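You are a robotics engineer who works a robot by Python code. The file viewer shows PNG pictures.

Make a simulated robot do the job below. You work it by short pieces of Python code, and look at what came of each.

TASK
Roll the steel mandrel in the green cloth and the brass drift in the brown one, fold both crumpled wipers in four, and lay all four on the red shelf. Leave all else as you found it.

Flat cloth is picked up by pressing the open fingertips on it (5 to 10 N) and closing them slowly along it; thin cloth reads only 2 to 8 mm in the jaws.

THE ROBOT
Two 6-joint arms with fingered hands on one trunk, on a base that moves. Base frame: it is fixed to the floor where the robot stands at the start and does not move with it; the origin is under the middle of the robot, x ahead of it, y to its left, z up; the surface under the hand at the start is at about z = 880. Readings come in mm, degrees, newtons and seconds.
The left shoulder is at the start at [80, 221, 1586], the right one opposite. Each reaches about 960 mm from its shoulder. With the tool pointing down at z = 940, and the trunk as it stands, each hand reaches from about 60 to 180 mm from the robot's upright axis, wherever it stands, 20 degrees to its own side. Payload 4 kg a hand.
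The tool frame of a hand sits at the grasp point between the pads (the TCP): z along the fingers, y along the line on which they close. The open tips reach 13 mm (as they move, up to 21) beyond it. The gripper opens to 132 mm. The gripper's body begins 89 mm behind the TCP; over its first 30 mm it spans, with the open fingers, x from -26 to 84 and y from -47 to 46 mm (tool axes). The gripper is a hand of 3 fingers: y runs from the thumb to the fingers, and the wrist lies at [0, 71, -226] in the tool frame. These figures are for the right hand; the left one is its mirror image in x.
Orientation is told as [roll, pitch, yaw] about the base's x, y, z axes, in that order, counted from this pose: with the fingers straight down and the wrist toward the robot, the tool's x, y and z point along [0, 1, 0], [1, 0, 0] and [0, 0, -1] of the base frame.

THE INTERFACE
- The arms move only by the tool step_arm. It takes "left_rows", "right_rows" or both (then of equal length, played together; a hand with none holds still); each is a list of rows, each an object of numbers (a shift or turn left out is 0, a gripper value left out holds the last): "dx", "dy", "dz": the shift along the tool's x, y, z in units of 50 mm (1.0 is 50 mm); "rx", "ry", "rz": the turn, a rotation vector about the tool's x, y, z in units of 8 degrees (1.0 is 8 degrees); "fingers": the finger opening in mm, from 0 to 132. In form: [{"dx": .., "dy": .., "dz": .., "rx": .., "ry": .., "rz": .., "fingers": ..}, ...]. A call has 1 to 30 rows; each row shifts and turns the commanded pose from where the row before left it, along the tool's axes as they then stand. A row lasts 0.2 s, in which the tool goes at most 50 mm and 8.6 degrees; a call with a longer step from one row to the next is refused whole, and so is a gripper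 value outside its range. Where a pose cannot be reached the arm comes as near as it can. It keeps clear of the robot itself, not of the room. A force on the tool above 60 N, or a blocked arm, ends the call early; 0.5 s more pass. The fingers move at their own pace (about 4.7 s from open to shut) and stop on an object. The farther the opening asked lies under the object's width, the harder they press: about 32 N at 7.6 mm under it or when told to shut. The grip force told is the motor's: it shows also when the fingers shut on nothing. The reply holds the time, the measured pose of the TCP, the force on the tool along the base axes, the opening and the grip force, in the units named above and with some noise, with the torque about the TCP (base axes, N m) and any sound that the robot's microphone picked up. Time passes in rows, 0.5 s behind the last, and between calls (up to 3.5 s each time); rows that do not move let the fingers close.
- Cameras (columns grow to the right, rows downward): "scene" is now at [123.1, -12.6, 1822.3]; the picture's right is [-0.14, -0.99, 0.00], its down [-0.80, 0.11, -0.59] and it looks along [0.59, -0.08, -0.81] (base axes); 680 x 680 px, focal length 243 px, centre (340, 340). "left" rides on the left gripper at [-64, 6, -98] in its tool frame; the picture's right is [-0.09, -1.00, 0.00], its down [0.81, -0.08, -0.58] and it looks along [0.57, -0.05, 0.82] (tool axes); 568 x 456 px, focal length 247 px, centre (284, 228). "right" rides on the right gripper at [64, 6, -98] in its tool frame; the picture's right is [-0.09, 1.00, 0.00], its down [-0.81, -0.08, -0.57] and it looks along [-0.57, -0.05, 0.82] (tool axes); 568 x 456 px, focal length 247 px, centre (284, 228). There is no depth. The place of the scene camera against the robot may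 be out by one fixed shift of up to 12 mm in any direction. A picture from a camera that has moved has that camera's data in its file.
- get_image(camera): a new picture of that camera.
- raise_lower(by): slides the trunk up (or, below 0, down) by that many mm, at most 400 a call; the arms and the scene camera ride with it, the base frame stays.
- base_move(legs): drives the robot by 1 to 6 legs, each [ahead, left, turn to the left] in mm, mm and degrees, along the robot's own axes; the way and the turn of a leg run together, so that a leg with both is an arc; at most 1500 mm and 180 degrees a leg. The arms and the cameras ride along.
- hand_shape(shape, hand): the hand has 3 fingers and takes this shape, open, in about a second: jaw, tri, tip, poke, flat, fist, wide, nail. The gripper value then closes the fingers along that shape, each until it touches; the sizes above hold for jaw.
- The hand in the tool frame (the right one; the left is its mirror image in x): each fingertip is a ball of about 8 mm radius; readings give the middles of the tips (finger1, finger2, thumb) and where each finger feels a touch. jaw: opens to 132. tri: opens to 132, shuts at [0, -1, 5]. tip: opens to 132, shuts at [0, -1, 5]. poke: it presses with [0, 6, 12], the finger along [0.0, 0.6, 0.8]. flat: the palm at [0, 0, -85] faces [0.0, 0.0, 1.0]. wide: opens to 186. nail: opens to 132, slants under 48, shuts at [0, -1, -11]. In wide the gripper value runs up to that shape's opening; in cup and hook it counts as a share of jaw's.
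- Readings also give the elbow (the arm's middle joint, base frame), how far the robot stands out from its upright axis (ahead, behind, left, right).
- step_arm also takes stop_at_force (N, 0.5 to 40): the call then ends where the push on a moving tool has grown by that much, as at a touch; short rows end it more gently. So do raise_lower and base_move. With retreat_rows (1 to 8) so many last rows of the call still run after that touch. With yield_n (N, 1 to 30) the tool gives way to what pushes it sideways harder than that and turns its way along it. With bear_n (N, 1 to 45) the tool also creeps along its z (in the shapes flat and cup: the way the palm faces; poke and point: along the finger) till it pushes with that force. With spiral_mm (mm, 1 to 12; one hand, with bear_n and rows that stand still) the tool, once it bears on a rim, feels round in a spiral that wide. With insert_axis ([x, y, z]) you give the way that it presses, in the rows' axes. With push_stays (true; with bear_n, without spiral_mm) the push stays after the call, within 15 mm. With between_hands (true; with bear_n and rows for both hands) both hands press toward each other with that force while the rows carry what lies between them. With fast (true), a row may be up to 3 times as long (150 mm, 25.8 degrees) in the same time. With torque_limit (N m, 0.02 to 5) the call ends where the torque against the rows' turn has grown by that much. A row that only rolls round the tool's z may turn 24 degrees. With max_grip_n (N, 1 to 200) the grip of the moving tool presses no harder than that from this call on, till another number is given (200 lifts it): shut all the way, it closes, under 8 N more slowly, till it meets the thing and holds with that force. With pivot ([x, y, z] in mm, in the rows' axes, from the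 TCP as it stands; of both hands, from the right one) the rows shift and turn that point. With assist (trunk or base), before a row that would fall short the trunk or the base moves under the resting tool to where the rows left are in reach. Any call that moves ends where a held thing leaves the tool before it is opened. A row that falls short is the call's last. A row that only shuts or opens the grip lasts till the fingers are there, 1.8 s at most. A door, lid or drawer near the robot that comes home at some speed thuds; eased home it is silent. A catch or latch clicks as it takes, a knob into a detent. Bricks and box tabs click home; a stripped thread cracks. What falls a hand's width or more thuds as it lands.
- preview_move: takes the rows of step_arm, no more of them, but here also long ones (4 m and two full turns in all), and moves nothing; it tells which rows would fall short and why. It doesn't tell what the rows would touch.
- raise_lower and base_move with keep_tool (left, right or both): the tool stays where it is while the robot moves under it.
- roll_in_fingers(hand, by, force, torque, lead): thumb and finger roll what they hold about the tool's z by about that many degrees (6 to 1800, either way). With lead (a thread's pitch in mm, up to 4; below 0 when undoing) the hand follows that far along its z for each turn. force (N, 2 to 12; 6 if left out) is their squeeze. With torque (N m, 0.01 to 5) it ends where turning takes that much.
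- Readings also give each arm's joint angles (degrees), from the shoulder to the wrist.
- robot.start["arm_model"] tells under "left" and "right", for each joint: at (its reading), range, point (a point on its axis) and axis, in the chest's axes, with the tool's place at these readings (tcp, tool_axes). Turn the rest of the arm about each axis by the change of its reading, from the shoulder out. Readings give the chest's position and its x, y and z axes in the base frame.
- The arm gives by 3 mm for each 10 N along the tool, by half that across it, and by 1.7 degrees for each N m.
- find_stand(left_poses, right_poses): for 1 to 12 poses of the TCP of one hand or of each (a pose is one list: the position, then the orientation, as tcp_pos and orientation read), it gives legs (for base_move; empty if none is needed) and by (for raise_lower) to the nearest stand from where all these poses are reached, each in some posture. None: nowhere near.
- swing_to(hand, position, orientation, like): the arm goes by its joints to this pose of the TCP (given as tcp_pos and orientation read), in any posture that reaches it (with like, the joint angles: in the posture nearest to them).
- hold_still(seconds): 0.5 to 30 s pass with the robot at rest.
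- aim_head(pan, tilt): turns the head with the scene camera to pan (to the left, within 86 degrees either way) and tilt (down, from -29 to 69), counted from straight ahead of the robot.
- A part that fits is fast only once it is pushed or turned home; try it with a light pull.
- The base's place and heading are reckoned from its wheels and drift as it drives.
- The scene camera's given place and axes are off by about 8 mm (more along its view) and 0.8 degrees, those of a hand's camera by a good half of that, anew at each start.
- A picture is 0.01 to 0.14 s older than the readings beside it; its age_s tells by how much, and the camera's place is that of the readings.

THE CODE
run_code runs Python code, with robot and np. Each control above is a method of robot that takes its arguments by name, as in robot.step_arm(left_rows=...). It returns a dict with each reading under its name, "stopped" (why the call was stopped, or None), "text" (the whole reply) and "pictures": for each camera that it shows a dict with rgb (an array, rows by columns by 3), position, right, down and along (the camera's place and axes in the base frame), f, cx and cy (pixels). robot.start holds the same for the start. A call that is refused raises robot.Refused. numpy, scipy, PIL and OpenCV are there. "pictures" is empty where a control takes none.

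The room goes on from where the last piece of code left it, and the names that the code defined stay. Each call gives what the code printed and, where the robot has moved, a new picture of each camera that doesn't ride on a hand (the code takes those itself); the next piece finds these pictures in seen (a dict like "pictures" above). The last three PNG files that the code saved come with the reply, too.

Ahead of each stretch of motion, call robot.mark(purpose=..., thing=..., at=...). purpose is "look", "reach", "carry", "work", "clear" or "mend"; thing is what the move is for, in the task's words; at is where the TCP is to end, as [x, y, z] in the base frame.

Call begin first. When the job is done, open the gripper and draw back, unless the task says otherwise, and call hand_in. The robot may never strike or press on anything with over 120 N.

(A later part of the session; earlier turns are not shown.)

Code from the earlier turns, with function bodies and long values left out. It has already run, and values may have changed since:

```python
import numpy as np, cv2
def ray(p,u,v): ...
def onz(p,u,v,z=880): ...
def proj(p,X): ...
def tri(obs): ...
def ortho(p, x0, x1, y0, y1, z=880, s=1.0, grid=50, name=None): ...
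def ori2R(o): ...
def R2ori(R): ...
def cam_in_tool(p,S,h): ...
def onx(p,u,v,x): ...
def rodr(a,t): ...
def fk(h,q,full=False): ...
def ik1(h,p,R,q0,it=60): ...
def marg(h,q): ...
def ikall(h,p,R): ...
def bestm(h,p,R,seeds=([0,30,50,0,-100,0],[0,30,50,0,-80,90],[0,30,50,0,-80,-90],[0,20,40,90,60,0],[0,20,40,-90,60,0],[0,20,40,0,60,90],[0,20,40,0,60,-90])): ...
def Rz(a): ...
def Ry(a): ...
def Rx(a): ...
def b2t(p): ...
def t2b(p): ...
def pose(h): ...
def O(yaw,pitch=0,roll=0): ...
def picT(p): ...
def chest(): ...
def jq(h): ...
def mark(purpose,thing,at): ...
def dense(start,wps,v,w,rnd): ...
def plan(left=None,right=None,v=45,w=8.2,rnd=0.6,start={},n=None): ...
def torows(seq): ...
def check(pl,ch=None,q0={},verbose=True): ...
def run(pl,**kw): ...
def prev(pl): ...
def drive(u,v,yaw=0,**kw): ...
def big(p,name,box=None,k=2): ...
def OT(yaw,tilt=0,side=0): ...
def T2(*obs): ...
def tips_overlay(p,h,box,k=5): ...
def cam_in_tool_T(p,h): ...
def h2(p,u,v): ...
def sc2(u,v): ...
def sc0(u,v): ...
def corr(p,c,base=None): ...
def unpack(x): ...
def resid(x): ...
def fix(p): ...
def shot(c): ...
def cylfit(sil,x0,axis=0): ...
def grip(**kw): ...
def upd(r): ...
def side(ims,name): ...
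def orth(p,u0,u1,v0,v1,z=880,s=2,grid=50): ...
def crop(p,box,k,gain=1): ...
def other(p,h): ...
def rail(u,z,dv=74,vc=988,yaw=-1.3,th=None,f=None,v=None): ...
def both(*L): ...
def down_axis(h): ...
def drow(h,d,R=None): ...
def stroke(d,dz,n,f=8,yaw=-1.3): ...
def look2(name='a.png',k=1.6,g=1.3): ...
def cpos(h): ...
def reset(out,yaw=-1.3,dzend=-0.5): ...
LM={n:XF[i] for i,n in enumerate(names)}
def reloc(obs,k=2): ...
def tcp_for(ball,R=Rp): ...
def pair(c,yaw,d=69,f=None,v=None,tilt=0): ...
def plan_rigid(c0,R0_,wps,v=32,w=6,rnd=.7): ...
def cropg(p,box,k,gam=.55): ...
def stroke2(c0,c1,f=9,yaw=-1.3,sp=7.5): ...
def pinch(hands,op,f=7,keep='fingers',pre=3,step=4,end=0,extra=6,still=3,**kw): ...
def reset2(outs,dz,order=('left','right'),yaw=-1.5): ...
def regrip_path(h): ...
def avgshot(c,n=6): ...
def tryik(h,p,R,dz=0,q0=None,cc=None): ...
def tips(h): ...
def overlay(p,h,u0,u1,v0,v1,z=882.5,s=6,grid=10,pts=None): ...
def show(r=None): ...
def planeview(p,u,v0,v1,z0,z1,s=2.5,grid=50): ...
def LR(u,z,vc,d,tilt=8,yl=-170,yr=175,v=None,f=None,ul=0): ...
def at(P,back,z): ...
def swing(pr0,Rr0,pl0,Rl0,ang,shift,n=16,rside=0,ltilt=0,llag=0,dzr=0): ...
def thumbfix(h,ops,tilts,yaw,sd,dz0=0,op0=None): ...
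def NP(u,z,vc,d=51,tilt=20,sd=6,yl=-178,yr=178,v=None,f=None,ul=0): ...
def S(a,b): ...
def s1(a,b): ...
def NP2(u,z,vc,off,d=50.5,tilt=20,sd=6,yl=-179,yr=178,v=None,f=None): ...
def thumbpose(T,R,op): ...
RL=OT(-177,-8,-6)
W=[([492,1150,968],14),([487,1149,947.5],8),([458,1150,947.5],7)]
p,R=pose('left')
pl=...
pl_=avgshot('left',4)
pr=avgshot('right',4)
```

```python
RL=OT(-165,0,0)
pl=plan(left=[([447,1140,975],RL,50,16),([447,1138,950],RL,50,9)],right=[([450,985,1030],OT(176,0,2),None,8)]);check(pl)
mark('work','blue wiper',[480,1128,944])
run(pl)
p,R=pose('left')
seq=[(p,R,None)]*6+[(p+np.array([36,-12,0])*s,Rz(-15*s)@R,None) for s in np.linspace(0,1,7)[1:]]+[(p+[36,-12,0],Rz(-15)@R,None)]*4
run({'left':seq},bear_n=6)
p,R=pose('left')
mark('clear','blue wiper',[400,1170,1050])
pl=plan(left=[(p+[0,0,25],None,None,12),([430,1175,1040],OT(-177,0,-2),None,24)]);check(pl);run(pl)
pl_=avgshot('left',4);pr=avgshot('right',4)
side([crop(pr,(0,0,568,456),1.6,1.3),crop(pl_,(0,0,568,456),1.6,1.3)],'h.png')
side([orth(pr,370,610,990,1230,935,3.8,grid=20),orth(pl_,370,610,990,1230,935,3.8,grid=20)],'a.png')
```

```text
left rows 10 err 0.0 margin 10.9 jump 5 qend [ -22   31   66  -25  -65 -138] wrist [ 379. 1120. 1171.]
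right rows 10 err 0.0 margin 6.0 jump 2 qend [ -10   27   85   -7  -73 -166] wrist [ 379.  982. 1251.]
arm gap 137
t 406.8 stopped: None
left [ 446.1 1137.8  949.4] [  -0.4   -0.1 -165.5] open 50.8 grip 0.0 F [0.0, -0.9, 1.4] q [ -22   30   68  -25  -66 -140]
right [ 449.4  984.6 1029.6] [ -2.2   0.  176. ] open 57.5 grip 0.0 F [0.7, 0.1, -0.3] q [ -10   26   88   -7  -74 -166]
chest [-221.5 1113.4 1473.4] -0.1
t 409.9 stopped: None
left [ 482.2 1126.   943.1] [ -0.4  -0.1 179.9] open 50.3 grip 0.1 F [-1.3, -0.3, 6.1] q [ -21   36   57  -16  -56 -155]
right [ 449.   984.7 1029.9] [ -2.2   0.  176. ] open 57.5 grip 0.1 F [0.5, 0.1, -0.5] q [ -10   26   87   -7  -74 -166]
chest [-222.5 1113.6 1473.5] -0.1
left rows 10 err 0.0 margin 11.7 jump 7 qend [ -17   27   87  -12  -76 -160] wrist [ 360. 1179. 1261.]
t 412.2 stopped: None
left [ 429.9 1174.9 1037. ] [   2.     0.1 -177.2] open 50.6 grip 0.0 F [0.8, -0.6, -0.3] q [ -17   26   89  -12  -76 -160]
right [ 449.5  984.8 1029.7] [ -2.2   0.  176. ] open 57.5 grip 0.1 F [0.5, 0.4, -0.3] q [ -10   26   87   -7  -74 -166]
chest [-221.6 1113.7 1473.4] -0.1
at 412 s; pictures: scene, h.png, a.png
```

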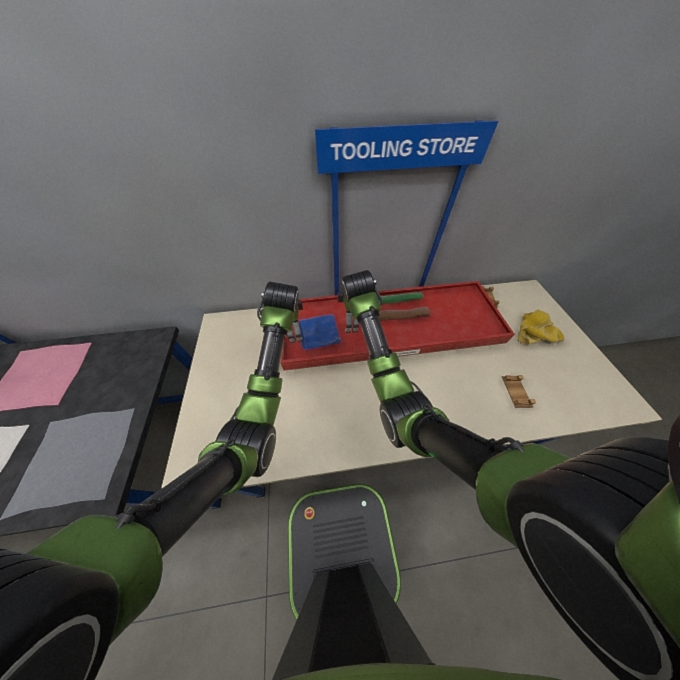

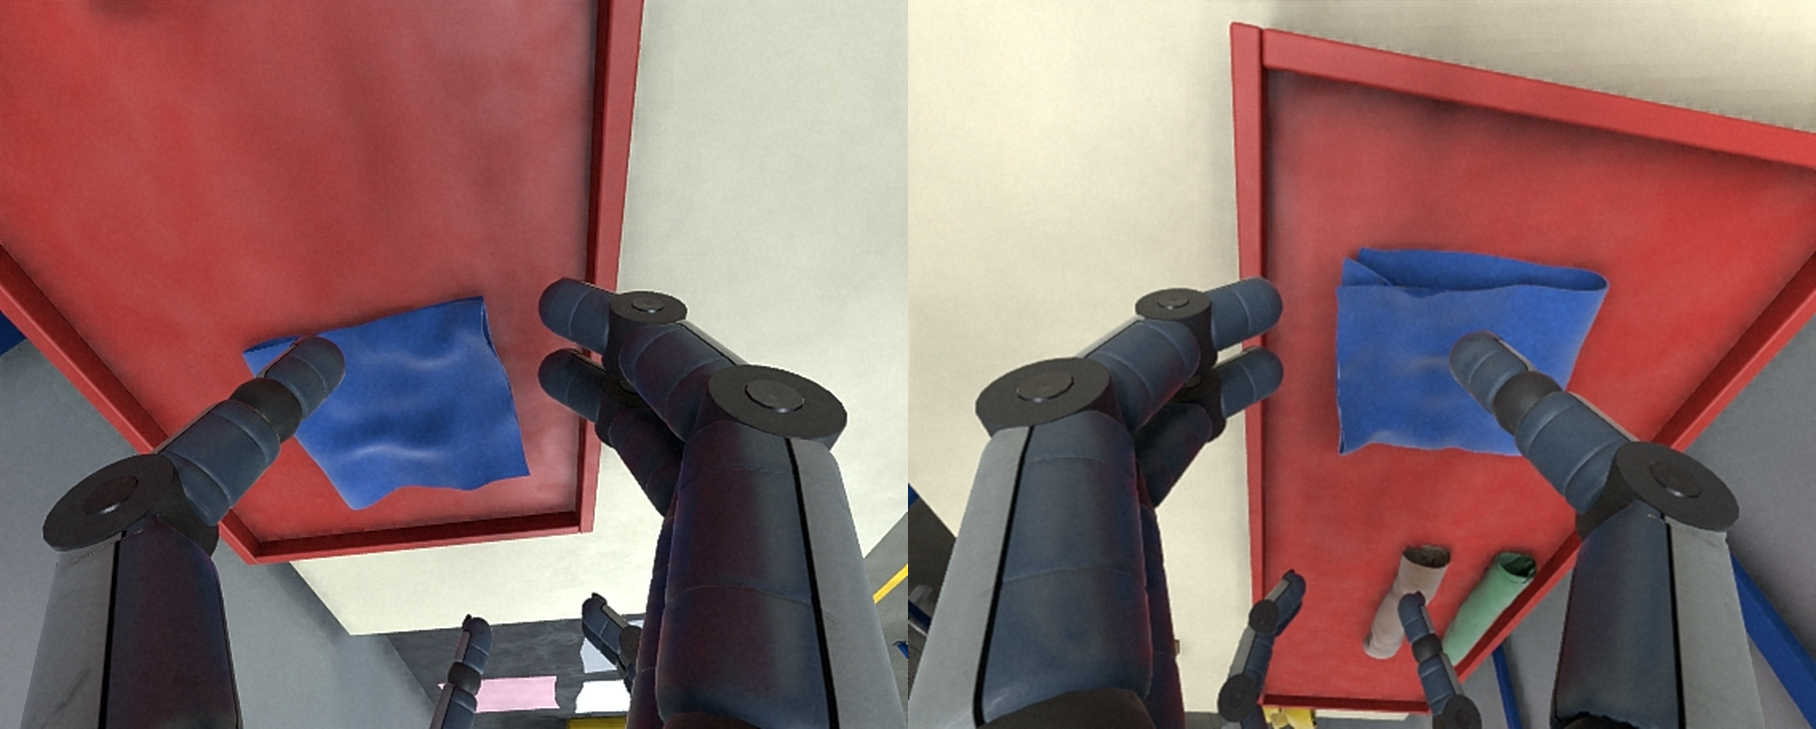

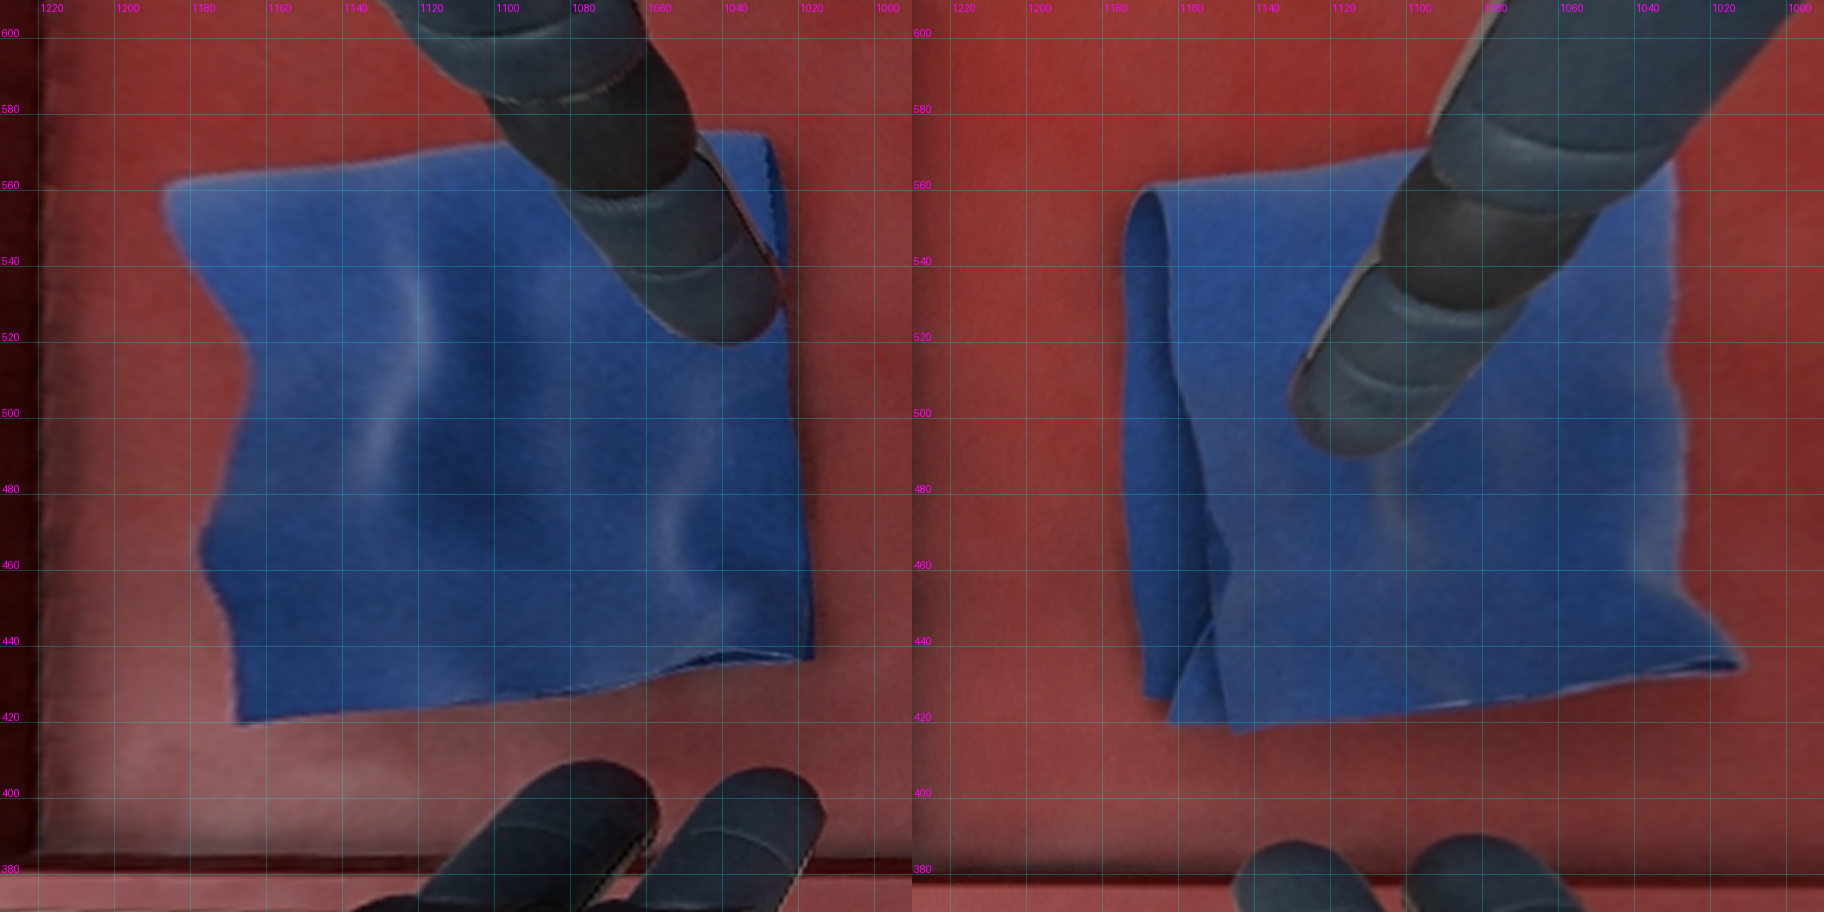

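```python
mark('reach','yellow wiper',[400,200,1035])
drive(-275,200)
ps=avgshot('scene');big(ps,'s.png',box=(60,180,520,480),k=3.4)
for n in LM: print(n,np.round(LM[n],1),np.round((proj(ps,LM[n])-[60,180])*3.4))
```

```text
t 417.3 stopped: None
left [ 370.2  261.9 1037.4] [   2.     0.1 -179. ] open 50.6 grip 0.1 F [0.2, -1.1, 0.5] q [ -17   26   89  -12  -77 -161]
right [ 383.6   70.9 1030. ] [ -2.1   0.  174.1] open 57.5 grip 0.1 F [0.2, -0.4, 0.2] q [ -10   26   88   -7  -74 -166]
chest [-282.8  222.  1473.4] -2.0
base [-285.  220.    0.]
bfr [321.9 479.2 880. ] [627. 660.]
bfl [326.  730.2 880. ] [387. 694.]
bnl [ 45.8 738.7 880.1] [308. 986.]
bnr [ 41.6 489.3 880.2] [600. 936.]
scb [367.  347.6 879.5] [747. 608.]
slb [ 370.4 1246.   879.1] [-128.  737.]
gfl [ 328.1 1109.3  880.1] [ -3. 753.]
gfr [323.2 860.3 880. ] [256. 717.]
gnl [  46.1 1117.9  879.9] [-179. 1077.]
gnr [ 41.8 868.6 880.5] [ 145. 1022.]
tfr [  5.6   1.1 879.1] [1133.  877.]
tbr [703.   -2.3 879.2] [987. 370.]
tbl [ 708.9 1594.3  879.2] [-287.  527.]
tfl [   9.7 1594.8  879.1] [-928. 1269.]
Xsct [367.  348.5 939.3] [735. 579.]
Xsft [673.6 348.9 938.3] [728. 385.]
Xslt [ 373.6 1247.5  936.1] [-189.  712.]
Xsflt [ 677.1 1244.5  938.8] [-33. 476.]
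at 417 s; pictures: scene, s.png
```

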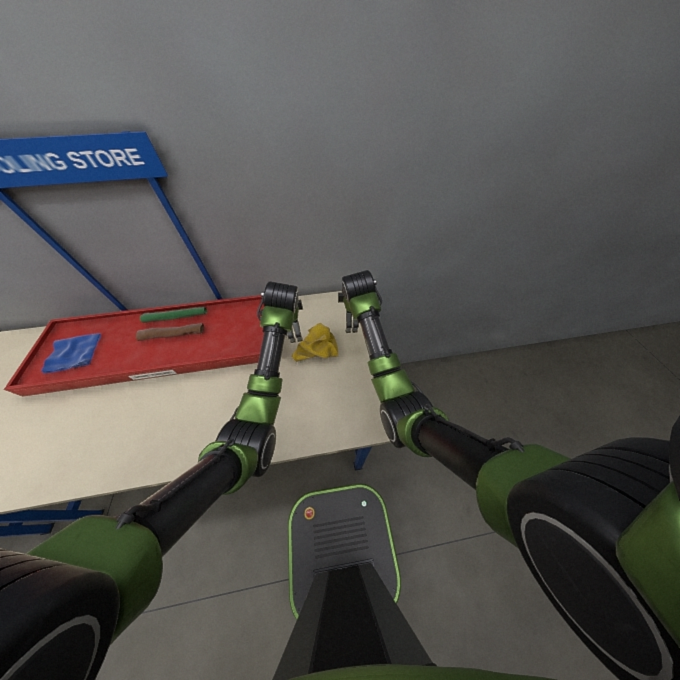

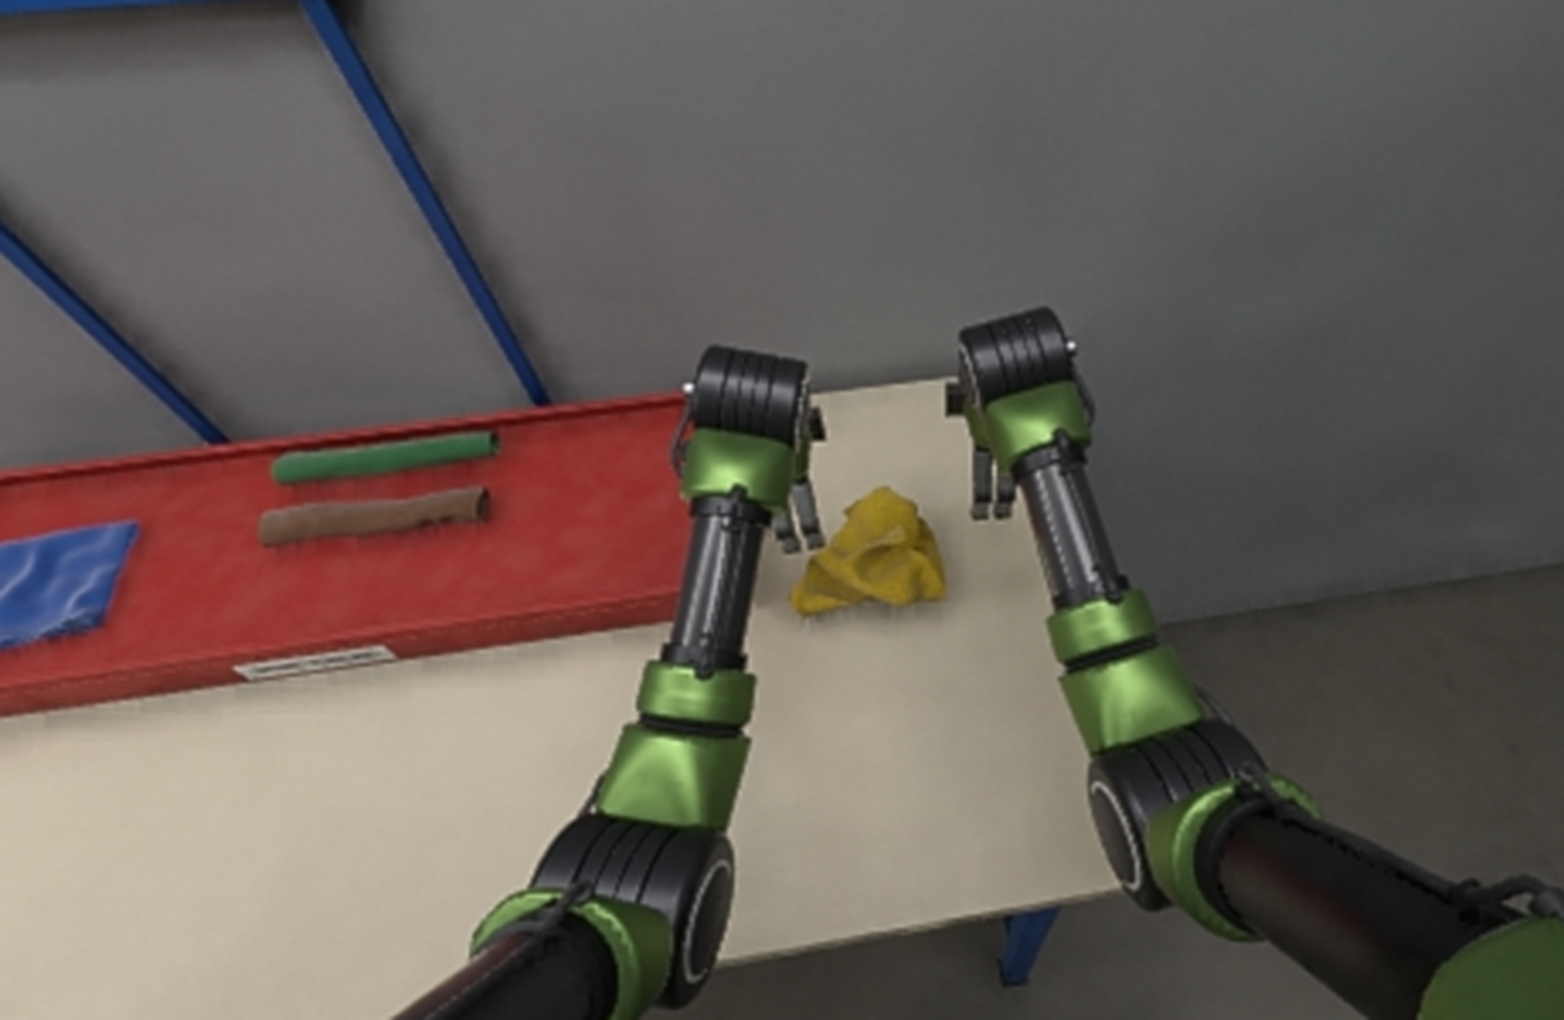

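```python
pr=avgshot('right',5);pl_=avgshot('left',5)
big(pr,'r.png',k=2.4);big(pl_,'l.png',k=2.4)
crop(ps,(285,315,350,370),16,1.2).save('a.png')
```

```text
at 417 s; pictures: r.png, l.png, a.png
```

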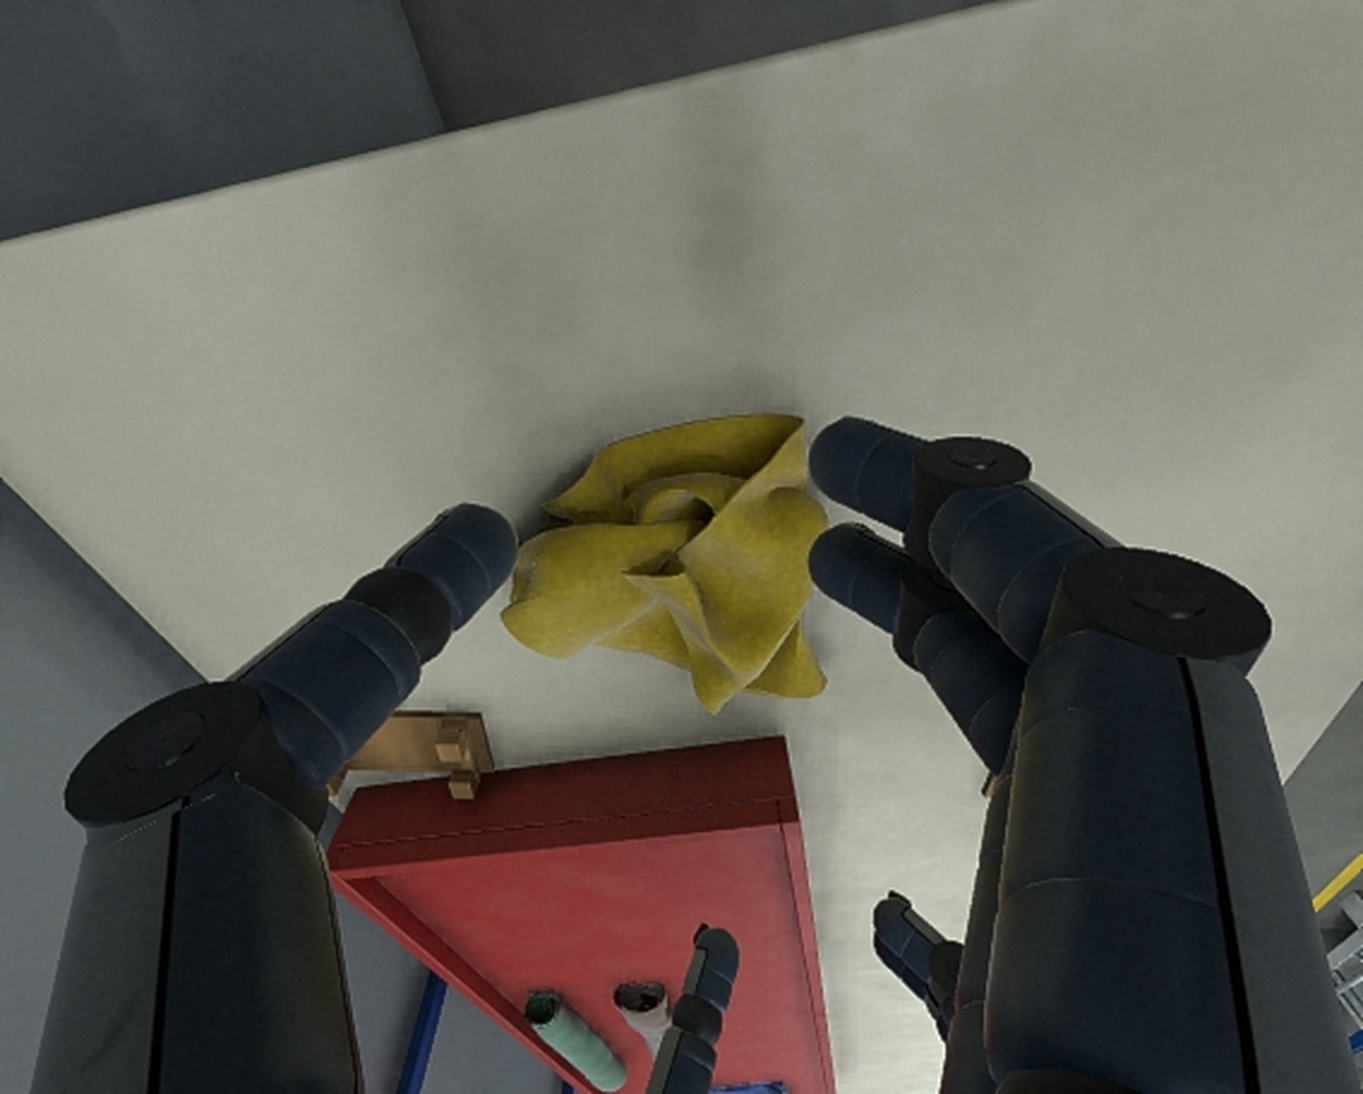

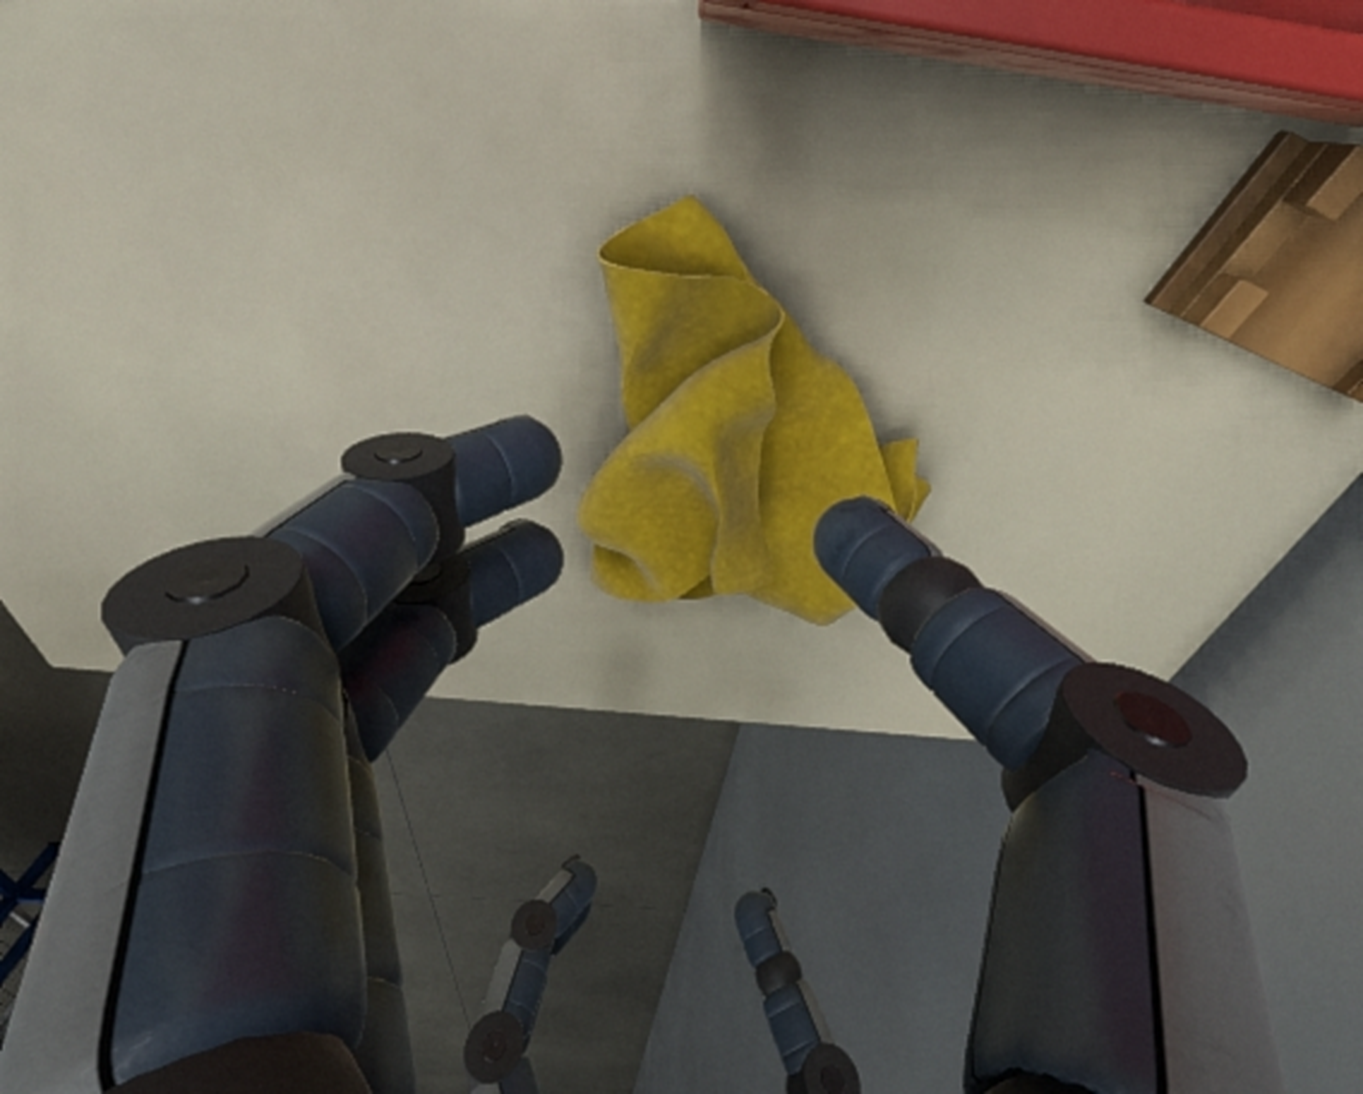

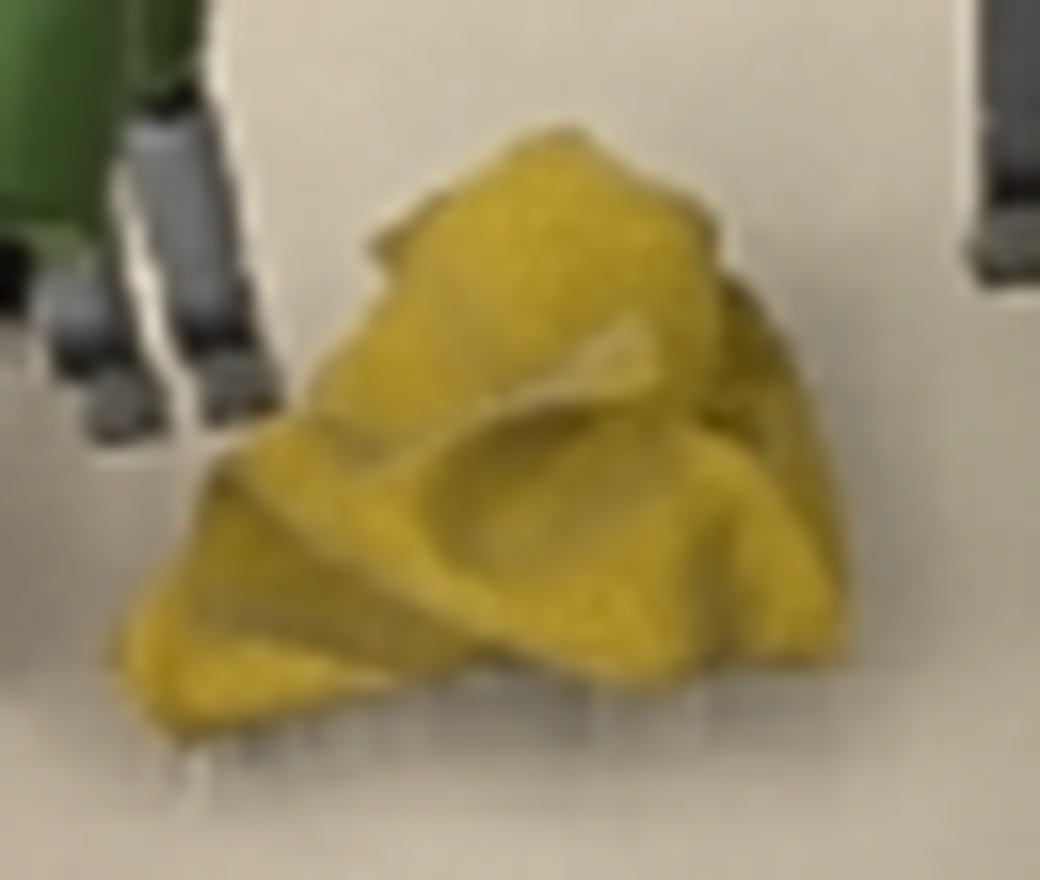

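```python
print(LM)
show()
```

```text
{'bfr': array([321.9, 479.2, 880. ]), 'bfl': array([326. , 730.2, 880. ]), 'bnl': array([ 45.8, 738.7, 880.1]), 'bnr': array([ 41.6, 489.3, 880.2]), 'scb': array([367. , 347.6, 879.5]), 'slb': array([ 370.4, 1246. ,  879.1]), 'gfl': array([ 328.1, 1109.3,  880.1]), 'gfr': array([323.2, 860.3, 880. ]), 'gnl': array([  46.1, 1117.9,  879.9]), 'gnr': array([ 41.8, 868.6, 880.5]), 'tfr': array([  5.6,   1.1, 879.1]), 'tbr': array([703. ,  -2.3, 879.2]), 'tbl': array([ 708.9, 1594.3,  879.2]), 'tfl': array([   9.7, 1594.8,  879.1]), 'Xsct': array([367. , 348.5, 939.3]), 'Xsft': array([673.6, 348.9, 938.3]), 'Xslt': array([ 373.6, 1247.5,  936.1]), 'Xsflt': array([ 677.1, 1244.5,  938.8])}
left [ 370.2  261.9 1037.4] [   2.     0.1 -179. ] open 50.6 grip 0.1 F [0.2, -1.1, 0.5] q [ -17   26   89  -12  -77 -161]
right [ 383.6   70.9 1030. ] [ -2.1   0.  174.1] open 57.5 grip 0.1 F [0.2, -0.4, 0.2] q [ -10   26   88   -7  -74 -166]
chest [-282.8  222.  1473.4] -2.0
at 417 s; pictures: none, as the robot has not moved
```

```python
ps=avgshot('scene',6);pr=avgshot('right',6);pl_=avgshot('left',6)
big(ps,'s.png',None,2.4)
big(pr,'r.png',None,2.4)
big(pl_,'l.png',None,2.4)
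```

```text
at 417 s; pictures: s.png, r.png, l.png
```

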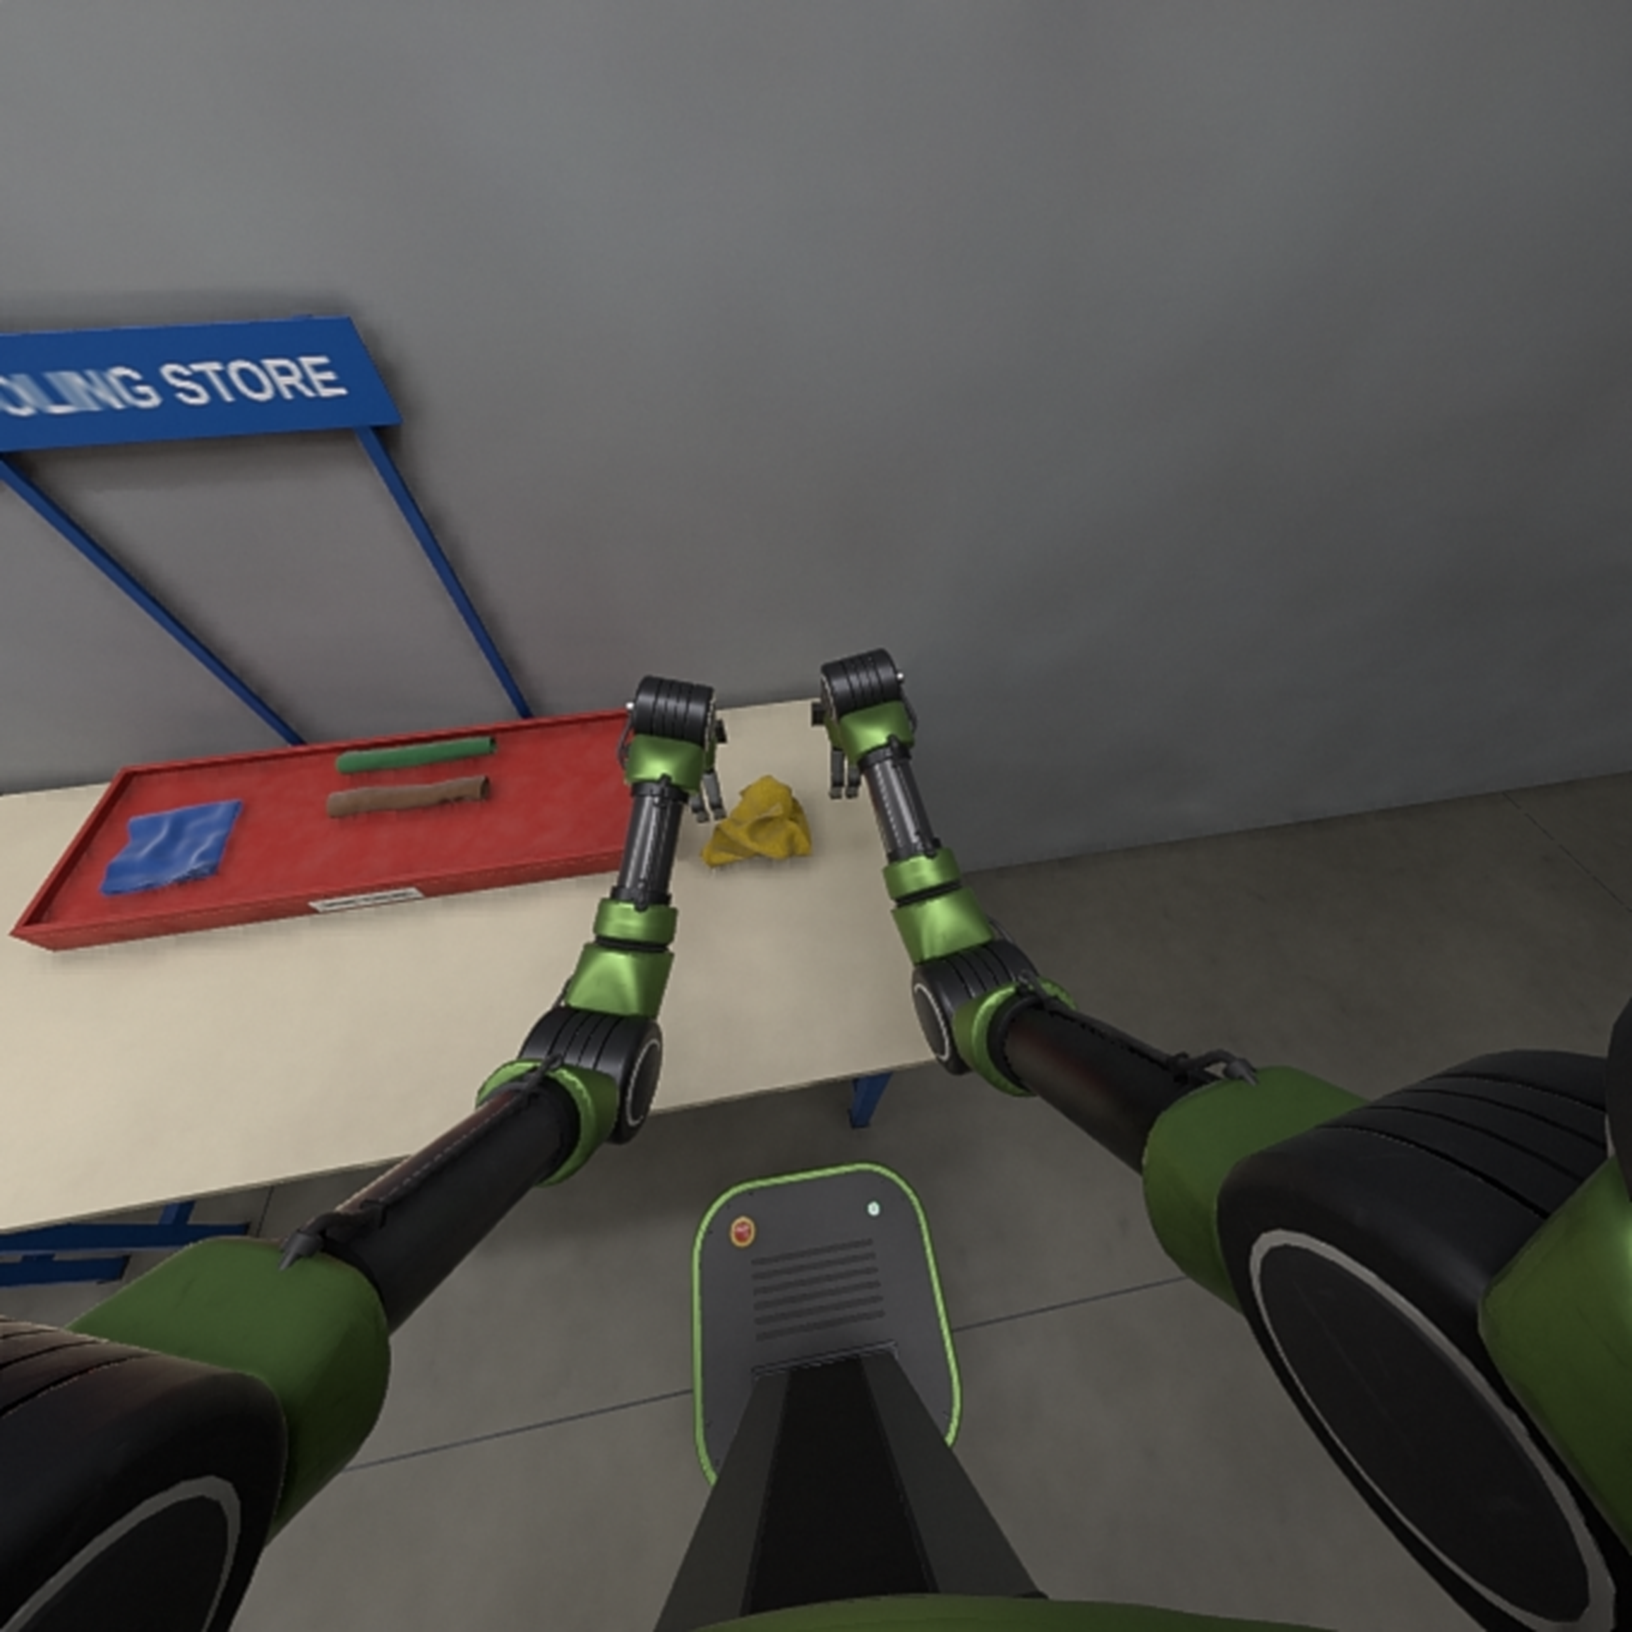

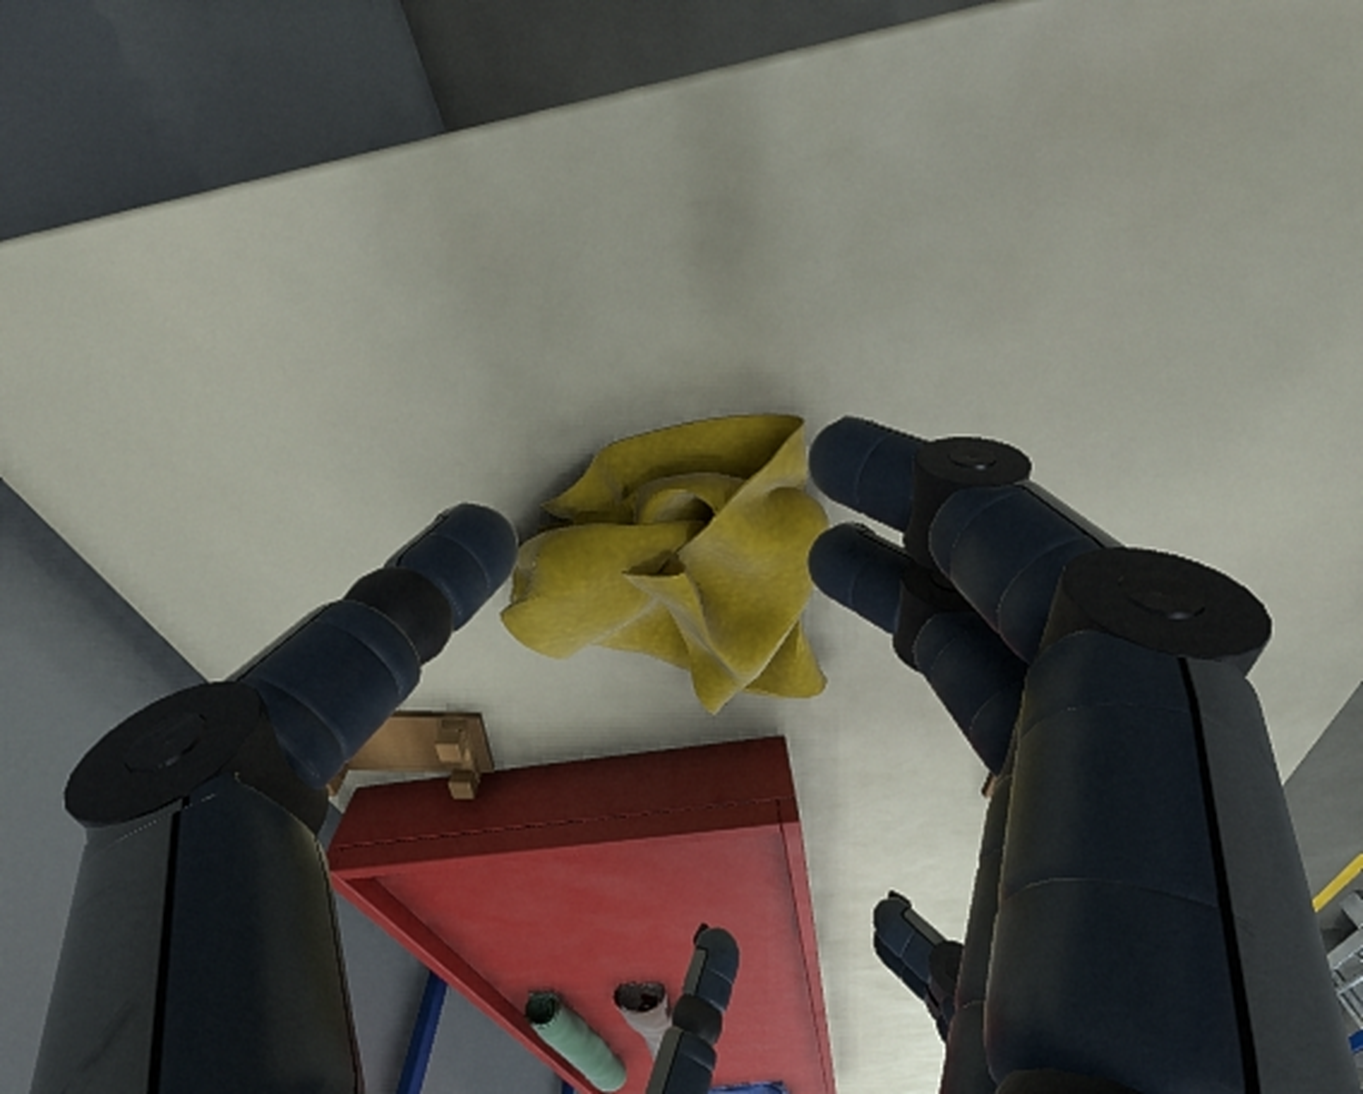

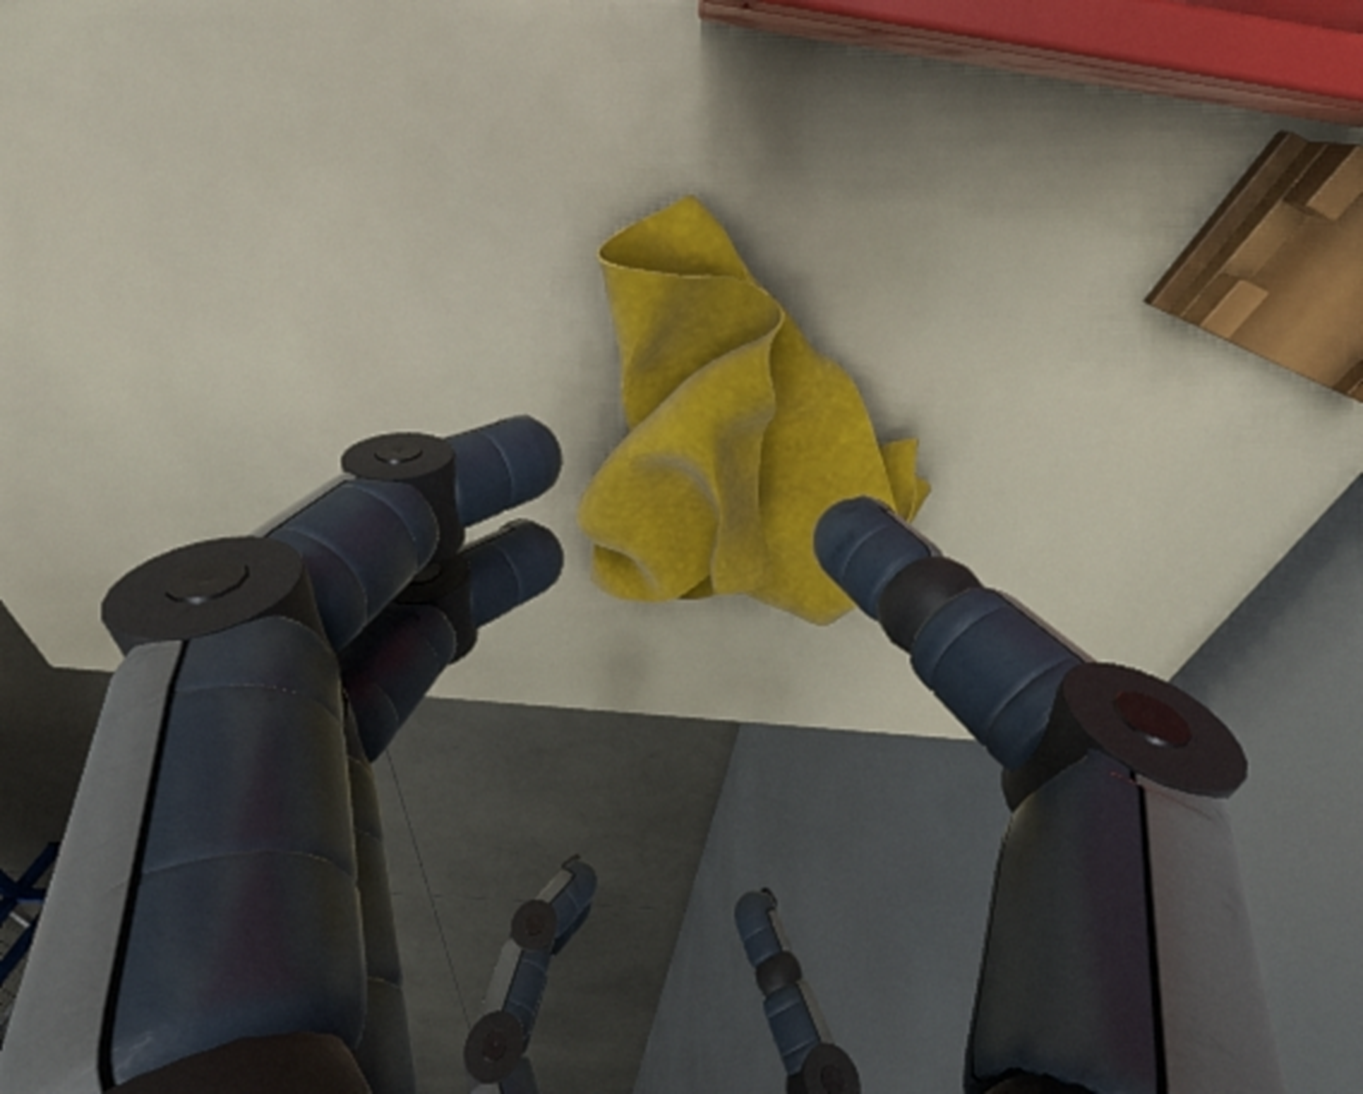

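```python
print(proj(pr,LM['scb'])*2.4,proj(pl_,LM['tfr'])*2.4,proj(pr,LM['Xsct'])*2.4,proj(pr,LM['Xsft'])*2.4,proj(pl_,LM['Xsct'])*2.4)
reloc([(pr,784,737,'scb'),(pl_,52,666,'tfr'),(pr,800,821,'Xsct'),(pr,330,868,'Xsft')],k=2.4)
ps=avgshot('scene',8);pr=avgshot('right',8);pl_=avgshot('left',8)
crop(pr,(195,160,355,305),9,1.5).save('r.png')
crop(pl_,(230,70,400,270),8,1.4).save('l.png')
crop(ps,(280,310,350,370),16,1.4).save('s.png')
```

```text
[781.4 732.8] [ 62.7 670.5] [796.4 821.1] [315.9 874. ] [723.9   0.7]
shift [ 3.2 -5.3  0.2] res [ 0.7 -1.   0.2 -0.2  0.6  0.8 -3.8  2.8]
at 417 s; pictures: r.png, l.png, s.png
```

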